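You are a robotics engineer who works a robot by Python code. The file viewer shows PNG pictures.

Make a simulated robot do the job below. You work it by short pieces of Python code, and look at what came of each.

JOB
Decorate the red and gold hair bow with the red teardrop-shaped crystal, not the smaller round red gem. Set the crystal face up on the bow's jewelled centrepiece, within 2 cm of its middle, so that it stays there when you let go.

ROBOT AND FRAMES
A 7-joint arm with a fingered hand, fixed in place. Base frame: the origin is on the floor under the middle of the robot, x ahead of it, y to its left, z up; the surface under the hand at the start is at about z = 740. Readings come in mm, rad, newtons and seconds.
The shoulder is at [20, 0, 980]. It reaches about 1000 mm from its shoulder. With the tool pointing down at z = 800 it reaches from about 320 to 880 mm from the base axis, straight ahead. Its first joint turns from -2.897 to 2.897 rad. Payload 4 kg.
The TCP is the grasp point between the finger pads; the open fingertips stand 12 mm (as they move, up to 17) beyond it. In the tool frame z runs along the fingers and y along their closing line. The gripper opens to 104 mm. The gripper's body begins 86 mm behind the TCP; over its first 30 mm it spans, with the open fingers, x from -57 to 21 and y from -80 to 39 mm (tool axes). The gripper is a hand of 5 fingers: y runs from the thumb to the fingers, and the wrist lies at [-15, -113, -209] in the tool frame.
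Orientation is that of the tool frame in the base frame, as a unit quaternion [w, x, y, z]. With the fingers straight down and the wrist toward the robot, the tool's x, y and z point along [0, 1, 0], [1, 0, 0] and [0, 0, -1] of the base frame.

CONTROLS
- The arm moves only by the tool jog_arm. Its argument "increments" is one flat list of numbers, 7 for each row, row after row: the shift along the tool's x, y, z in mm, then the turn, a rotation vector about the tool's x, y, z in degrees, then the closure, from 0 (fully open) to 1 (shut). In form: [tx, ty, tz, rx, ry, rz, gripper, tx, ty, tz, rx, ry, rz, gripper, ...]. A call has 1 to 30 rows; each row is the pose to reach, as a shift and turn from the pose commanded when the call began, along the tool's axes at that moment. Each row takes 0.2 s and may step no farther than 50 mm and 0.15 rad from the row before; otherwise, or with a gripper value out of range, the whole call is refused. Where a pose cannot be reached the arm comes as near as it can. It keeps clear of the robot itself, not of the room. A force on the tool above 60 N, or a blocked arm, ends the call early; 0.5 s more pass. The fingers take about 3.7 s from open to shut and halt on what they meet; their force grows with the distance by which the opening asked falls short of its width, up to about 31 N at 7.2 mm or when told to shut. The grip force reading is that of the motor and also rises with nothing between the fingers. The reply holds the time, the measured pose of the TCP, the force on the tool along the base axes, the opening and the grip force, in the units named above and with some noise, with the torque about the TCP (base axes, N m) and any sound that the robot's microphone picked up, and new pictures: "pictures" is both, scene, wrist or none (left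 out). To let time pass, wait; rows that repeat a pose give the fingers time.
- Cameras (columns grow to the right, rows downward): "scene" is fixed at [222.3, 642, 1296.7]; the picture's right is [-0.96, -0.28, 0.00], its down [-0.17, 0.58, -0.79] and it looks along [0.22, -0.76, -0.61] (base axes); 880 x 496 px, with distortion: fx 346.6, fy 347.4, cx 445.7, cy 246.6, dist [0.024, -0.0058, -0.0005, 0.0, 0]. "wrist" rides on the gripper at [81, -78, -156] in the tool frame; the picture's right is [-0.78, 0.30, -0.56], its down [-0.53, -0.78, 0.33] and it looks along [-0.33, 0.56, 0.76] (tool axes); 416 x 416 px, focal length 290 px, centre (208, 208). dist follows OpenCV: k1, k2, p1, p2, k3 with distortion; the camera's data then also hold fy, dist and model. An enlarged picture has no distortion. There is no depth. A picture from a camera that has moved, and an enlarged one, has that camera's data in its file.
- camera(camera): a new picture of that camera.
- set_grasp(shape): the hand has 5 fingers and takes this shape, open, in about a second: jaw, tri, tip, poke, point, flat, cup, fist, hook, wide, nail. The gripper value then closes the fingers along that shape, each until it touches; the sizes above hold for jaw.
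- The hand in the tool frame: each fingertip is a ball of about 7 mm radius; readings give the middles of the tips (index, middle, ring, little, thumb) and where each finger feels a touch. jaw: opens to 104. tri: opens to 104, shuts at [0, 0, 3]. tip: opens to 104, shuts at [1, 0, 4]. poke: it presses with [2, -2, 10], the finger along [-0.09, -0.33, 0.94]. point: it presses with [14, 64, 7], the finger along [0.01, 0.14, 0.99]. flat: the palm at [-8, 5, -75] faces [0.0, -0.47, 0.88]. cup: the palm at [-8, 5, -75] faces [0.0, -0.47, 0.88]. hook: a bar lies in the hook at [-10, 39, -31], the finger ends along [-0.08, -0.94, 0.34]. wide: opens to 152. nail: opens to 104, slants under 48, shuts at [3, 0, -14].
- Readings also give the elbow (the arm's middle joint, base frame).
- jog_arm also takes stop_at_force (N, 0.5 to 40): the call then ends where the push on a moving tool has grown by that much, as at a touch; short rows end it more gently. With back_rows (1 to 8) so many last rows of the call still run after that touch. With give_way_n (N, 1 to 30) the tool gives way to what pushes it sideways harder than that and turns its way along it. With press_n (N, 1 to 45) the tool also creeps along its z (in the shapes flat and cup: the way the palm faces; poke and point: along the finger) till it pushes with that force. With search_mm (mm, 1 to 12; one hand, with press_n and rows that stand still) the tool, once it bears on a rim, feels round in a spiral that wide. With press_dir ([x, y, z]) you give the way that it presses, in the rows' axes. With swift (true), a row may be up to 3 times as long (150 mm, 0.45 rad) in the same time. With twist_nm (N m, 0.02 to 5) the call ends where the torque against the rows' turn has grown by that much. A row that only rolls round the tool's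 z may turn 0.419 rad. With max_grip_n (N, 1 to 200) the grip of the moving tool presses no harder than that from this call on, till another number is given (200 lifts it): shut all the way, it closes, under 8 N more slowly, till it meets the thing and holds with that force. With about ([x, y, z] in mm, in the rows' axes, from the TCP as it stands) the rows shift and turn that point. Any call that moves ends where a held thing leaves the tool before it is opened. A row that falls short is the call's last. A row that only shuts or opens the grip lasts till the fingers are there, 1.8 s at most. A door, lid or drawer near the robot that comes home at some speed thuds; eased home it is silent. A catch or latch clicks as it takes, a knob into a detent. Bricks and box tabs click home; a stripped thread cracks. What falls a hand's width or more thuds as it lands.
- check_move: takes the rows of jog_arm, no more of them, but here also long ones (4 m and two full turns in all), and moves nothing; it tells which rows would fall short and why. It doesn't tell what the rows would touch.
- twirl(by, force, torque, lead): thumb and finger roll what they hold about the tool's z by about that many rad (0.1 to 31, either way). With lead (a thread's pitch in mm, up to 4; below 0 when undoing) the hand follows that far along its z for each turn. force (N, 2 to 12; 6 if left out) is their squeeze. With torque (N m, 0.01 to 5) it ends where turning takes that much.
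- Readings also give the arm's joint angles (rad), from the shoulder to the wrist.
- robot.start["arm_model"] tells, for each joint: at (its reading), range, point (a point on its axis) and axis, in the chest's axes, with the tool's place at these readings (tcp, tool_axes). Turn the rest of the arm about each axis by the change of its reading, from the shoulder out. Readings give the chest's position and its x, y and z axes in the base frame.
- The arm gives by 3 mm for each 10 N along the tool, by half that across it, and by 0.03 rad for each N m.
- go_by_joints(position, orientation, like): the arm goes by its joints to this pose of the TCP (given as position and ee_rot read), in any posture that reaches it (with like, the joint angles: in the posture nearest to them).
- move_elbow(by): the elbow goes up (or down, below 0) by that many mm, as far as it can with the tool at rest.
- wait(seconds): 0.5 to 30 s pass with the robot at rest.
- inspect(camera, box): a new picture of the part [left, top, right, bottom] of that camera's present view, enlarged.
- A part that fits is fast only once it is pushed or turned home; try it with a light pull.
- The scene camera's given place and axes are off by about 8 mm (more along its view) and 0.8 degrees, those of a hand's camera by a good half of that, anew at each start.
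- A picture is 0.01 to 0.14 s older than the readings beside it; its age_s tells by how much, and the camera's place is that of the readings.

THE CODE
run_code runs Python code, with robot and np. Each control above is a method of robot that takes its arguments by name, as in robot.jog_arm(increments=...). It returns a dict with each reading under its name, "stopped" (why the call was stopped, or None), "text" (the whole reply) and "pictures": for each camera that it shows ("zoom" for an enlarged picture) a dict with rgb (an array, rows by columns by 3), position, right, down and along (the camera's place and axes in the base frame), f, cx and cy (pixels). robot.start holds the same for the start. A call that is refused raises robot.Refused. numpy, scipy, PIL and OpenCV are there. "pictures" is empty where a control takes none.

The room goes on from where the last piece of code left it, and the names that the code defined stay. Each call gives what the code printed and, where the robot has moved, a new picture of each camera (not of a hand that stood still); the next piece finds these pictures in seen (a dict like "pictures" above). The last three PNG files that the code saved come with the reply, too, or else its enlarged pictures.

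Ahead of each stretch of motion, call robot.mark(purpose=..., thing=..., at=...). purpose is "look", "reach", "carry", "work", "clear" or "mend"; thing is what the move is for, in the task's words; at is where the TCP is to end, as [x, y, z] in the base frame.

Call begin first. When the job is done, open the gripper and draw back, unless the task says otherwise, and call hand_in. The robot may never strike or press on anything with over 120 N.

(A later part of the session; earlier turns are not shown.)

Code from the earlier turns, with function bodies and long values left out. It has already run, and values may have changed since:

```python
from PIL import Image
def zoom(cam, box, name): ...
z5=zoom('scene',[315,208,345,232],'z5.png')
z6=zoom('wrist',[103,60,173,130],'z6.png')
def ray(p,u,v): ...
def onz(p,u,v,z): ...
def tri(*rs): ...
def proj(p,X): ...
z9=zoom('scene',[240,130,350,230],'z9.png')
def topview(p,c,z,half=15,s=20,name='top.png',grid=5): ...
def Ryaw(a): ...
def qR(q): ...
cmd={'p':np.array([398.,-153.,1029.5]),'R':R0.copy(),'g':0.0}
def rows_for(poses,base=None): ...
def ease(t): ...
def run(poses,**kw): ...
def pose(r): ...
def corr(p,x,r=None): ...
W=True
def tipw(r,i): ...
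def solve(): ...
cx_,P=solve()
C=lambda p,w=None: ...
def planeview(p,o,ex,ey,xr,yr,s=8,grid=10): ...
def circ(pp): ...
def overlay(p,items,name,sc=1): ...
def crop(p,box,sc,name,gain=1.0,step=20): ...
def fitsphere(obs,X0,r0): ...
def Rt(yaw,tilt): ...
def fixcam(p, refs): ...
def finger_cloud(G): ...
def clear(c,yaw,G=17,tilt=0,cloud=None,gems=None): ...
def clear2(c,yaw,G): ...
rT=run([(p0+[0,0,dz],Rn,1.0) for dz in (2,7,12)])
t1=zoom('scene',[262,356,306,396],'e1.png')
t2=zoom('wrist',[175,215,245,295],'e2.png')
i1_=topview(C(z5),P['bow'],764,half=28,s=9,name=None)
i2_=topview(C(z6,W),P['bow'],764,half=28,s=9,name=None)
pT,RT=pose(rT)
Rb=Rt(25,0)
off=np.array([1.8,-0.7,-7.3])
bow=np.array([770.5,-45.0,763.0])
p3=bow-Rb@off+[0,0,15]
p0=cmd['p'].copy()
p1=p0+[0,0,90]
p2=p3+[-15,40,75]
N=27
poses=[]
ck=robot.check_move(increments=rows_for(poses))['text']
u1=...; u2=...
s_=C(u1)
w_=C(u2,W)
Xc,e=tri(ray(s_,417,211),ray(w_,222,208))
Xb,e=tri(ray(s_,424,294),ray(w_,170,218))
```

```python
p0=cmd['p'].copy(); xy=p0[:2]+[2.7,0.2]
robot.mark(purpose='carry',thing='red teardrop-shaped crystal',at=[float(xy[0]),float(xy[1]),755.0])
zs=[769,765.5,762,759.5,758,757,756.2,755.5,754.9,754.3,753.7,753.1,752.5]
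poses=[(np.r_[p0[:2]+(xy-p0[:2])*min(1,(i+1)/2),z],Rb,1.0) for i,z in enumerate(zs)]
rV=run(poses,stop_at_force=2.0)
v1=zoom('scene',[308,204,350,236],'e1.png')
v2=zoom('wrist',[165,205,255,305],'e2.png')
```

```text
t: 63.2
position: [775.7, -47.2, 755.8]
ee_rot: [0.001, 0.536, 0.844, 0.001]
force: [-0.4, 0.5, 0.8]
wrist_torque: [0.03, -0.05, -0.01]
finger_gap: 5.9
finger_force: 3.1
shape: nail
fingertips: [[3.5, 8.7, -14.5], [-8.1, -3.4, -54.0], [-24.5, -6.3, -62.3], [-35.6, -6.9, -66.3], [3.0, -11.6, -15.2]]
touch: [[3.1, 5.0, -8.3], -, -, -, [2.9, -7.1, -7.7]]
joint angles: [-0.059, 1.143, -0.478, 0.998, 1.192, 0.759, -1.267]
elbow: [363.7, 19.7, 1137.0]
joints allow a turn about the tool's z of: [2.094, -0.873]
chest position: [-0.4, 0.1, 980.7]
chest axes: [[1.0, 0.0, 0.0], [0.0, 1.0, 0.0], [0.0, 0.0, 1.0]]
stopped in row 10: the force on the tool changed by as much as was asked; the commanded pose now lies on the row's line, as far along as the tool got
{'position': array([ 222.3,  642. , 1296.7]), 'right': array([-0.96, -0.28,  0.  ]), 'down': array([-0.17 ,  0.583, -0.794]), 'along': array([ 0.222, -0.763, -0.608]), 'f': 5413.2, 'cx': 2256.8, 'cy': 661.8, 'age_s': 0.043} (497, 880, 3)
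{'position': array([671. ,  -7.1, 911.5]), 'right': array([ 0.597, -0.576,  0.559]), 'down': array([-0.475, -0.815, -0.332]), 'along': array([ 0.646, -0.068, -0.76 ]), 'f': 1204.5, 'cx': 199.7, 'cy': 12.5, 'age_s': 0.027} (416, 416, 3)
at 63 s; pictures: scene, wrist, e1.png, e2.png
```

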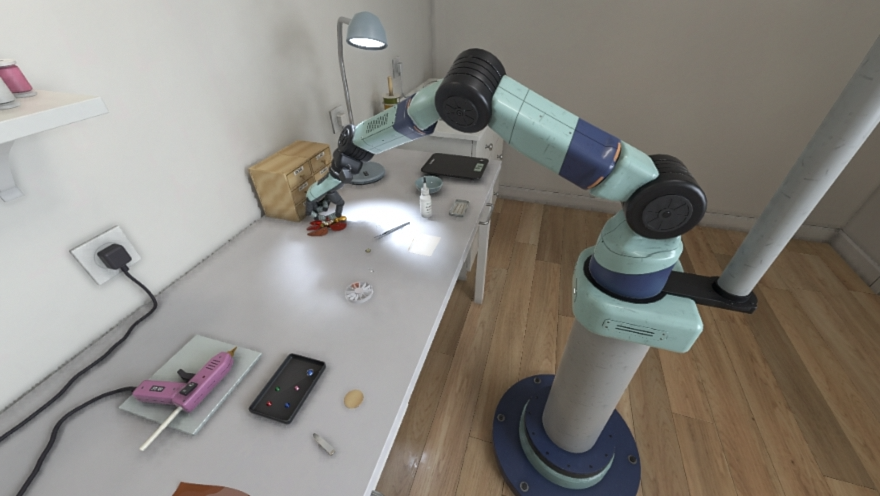

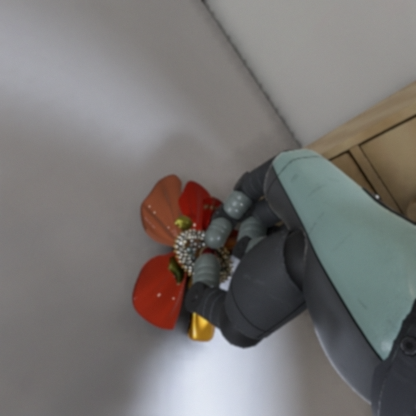

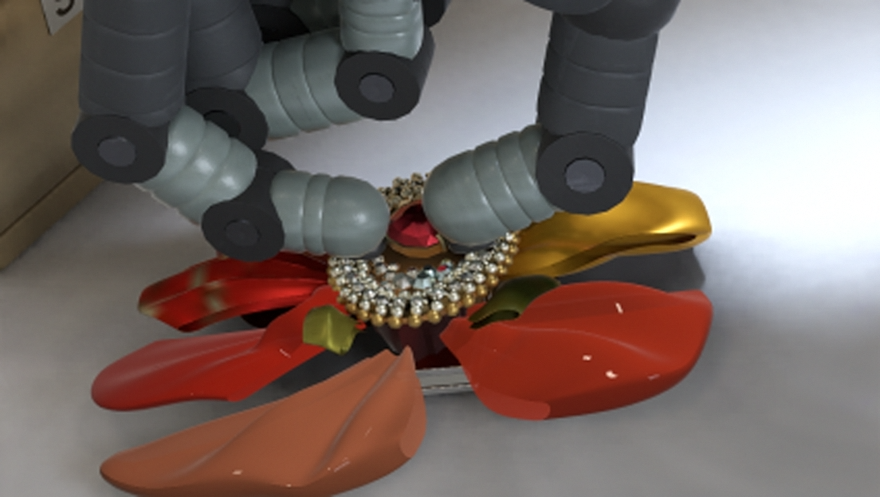

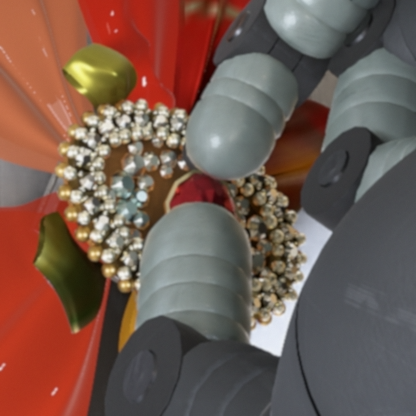

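```python
print(tri(ray(C(v1),418,228),ray(C(v2,W),201,208)))
cmd['p']=np.r_[xy,755.6]; p0=cmd['p'].copy(); go=1-13/104
robot.mark(purpose='clear',thing='red teardrop-shaped crystal',at=[float(xy[0]),float(xy[1]),785.0])
rW=run([(p0,Rb,go)]+[(p0+[0,0,dz],Rb,go) for dz in (0.8,3,8,16,24,29)])
w1=zoom('scene',[312,206,346,234],'e1.png')
w2=zoom('wrist',[145,215,225,300],'e2.png')
```

```text
(array([772.342, -45.691, 767.111]), [array([-0.3, -0.1, -0.2]), array([0.3, 0.1, 0.2])])
t: 65.7
position: [773.9, -46.3, 785.2]
ee_rot: [0.001, 0.536, 0.844, 0.001]
force: [-0.1, -0.5, -0.1]
wrist_torque: [0.02, 0.03, -0.02]
finger_gap: 14.1
finger_force: 0.0
shape: nail
fingertips: [[2.6, 13.8, -13.8], [-8.4, -4.1, -48.0], [-24.7, -7.0, -56.0], [-36.5, -7.5, -61.8], [2.6, -14.0, -14.7]]
joint angles: [-0.068, 1.101, -0.496, 1.0, 1.157, 0.791, -1.227]
elbow: [358.0, 25.2, 1152.7]
joints allow a turn about the tool's z of: [2.094, -0.873]
chest position: [-0.4, 0.1, 980.7]
chest axes: [[1.0, 0.0, 0.0], [0.0, 1.0, 0.0], [0.0, 0.0, 1.0]]
{'position': array([ 222.3,  642. , 1296.7]), 'right': array([-0.96, -0.28,  0.  ]), 'down': array([-0.17 ,  0.583, -0.794]), 'along': array([ 0.222, -0.763, -0.608]), 'f': 5538.2, 'cx': 2298.7, 'cy': 671.4, 'age_s': 0.053} (497, 880, 3)
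{'position': array([669.8,  -6.1, 940.9]), 'right': array([ 0.598, -0.577,  0.557]), 'down': array([-0.475, -0.814, -0.333]), 'along': array([ 0.646, -0.066, -0.761]), 'f': 1417.0, 'cx': 320.6, 'cy': -34.3, 'age_s': 0.037} (416, 416, 3)
at 66 s; pictures: scene, wrist, e1.png, e2.png
```

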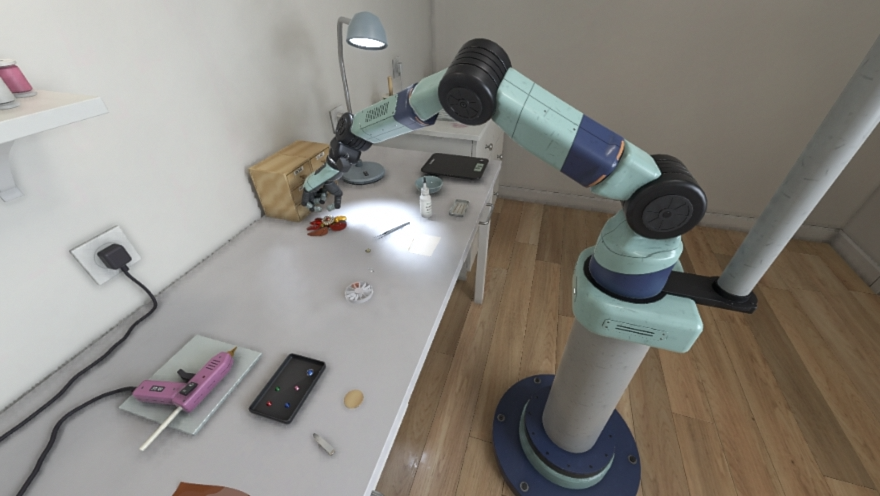

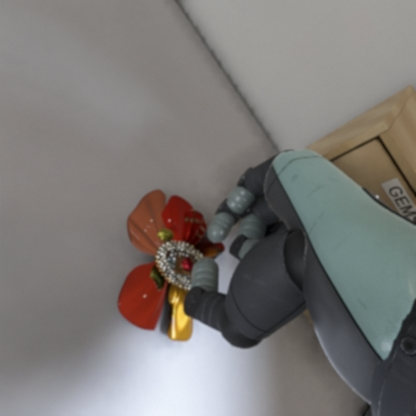

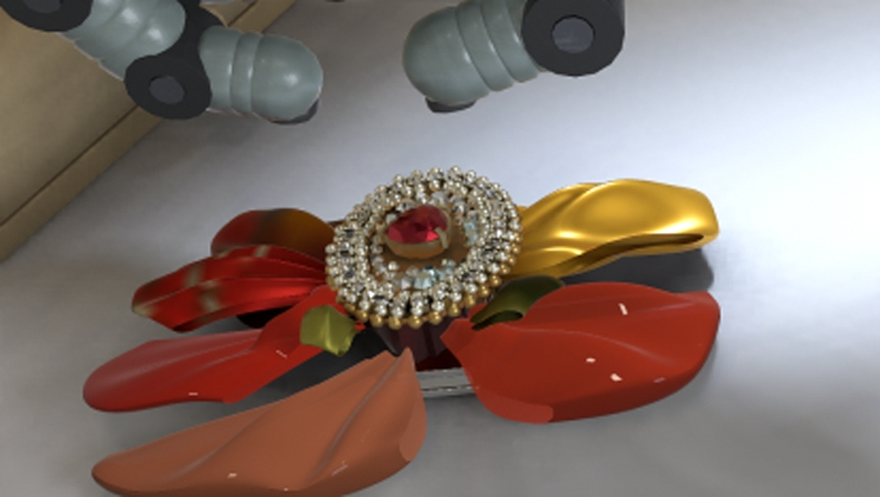

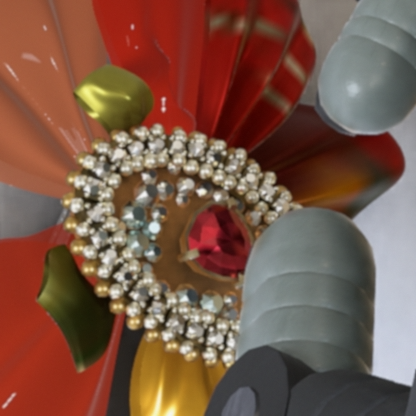

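```python
p0=cmd['p'].copy(); p3=np.array([660,-10,900.]); p1=p0+[0,0,50]; p2=p3+[45,-15,-10]
N=18;poses=[]
for i in range(1,N+1):
    s=ease(i/N)
    poses.append(((1-s)**3*p0+3*(1-s)**2*s*p1+3*(1-s)*s*s*p2+s**3*p3,Rb,go*(1-np.clip((i-2)/(N-3),0,1))))
robot.mark(purpose='clear',thing='red and gold hair bow',at=[660,-10,900])
rX=run(poses)
x1=zoom('scene',[315,208,345,232],'e1.png')
x2=zoom('scene',[240,340,340,430],'e2.png')
uv=proj(robot.camera(camera='wrist')['pictures']['wrist'],[771,-45,765]);print(uv)
x3=zoom('wrist',[int(uv[0]-35),int(uv[1]-35),int(uv[0]+35),int(uv[1]+35)],'e3.png')
print('crystal',onz(C(x1),403,227,767.1),'middle',onz(C(x1),408,246,764.2))
```

```text
t: 69.7
position: [659.6, -11.0, 900.6]
ee_rot: [0.001, 0.536, 0.844, 0.001]
force: [-0.6, 0.2, 0.1]
wrist_torque: [0.01, -0.02, 0.02]
finger_gap: 97.8
finger_force: 0.1
shape: nail
fingertips: [[-0.5, 56.6, 2.7], [-7.9, -4.1, -46.8], [-24.9, -7.1, -54.7], [-36.5, -7.5, -61.8], [-0.1, -59.8, 0.9]]
joint angles: [-0.253, 0.672, -0.578, 1.471, 1.084, 0.773, -1.262]
elbow: [250.4, 59.8, 1277.4]
joints allow a turn about the tool's z of: [2.793, -1.745]
chest position: [-0.4, 0.1, 980.7]
chest axes: [[1.0, 0.0, 0.0], [0.0, 1.0, 0.0], [0.0, 0.0, 1.0]]
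{'position': array([ 222.3,  642. , 1296.7]), 'right': array([-0.96, -0.28,  0.  ]), 'down': array([-0.17 ,  0.583, -0.794]), 'along': array([ 0.222, -0.763, -0.608]), 'f': 5538.2, 'cx': 2283.4, 'cy': 671.4, 'age_s': 0.042} (497, 880, 3)
{'position': array([ 222.3,  642. , 1296.7]), 'right': array([-0.96, -0.28,  0.  ]), 'down': array([-0.17 ,  0.583, -0.794]), 'along': array([ 0.222, -0.763, -0.608]), 'f': 1931.9, 'cx': 1300.5, 'cy': -515.3, 'age_s': 0.042} (497, 880, 3)
(215.5190463152114, 251.8832634988838)
{'position': array([ 554.7,   29.9, 1056.2]), 'right': array([ 0.597, -0.576,  0.559]), 'down': array([-0.474, -0.815, -0.334]), 'along': array([ 0.647, -0.066, -0.759]), 'f': 1720.7, 'cx': 166.4, 'cy': -47.5, 'age_s': 0.027} (416, 416, 3)
crystal [771.765 -45.749 767.1  ] middle [770.653 -44.418 764.2  ]
at 70 s; pictures: scene, wrist, e1.png, e2.png, e3.png
```

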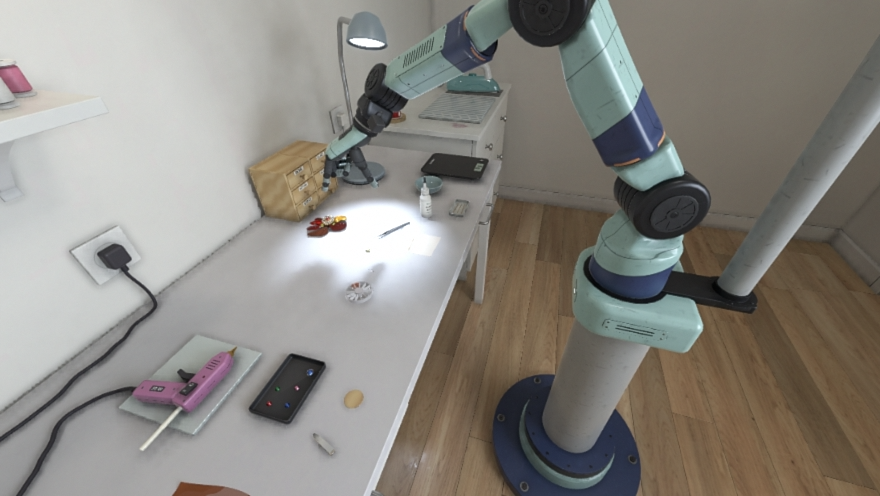

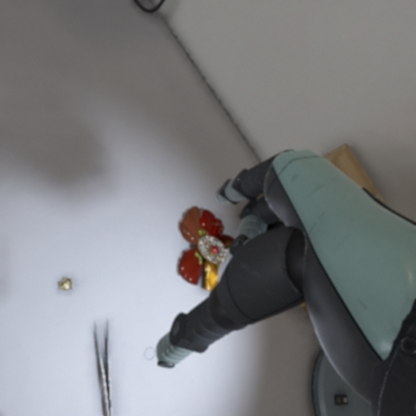

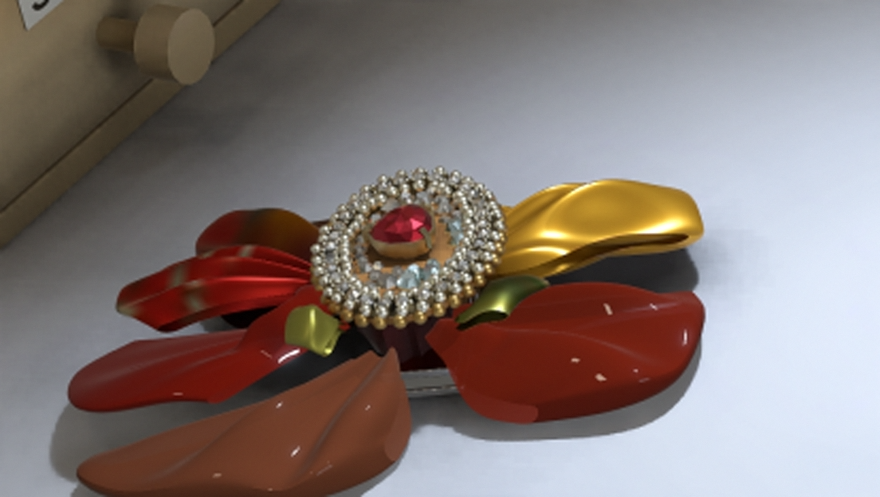

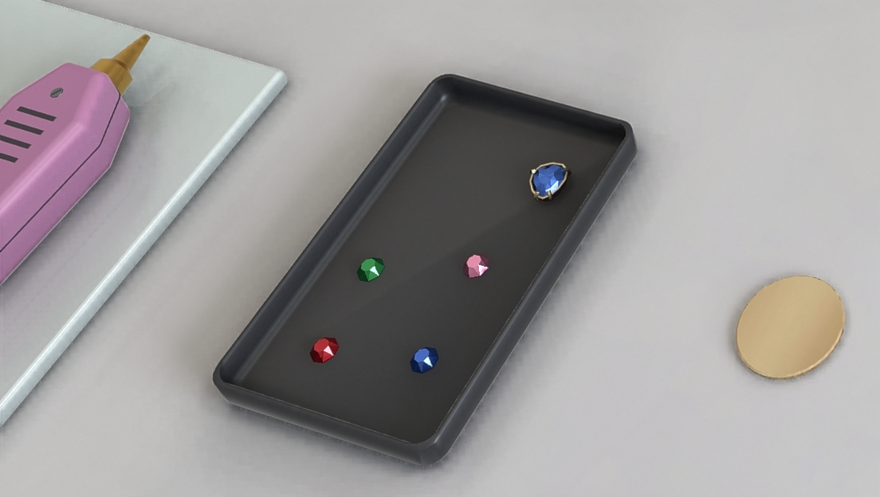

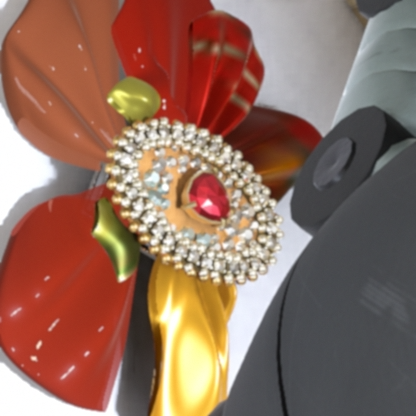

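Request:
hand_in()

```text
Handed in.
```

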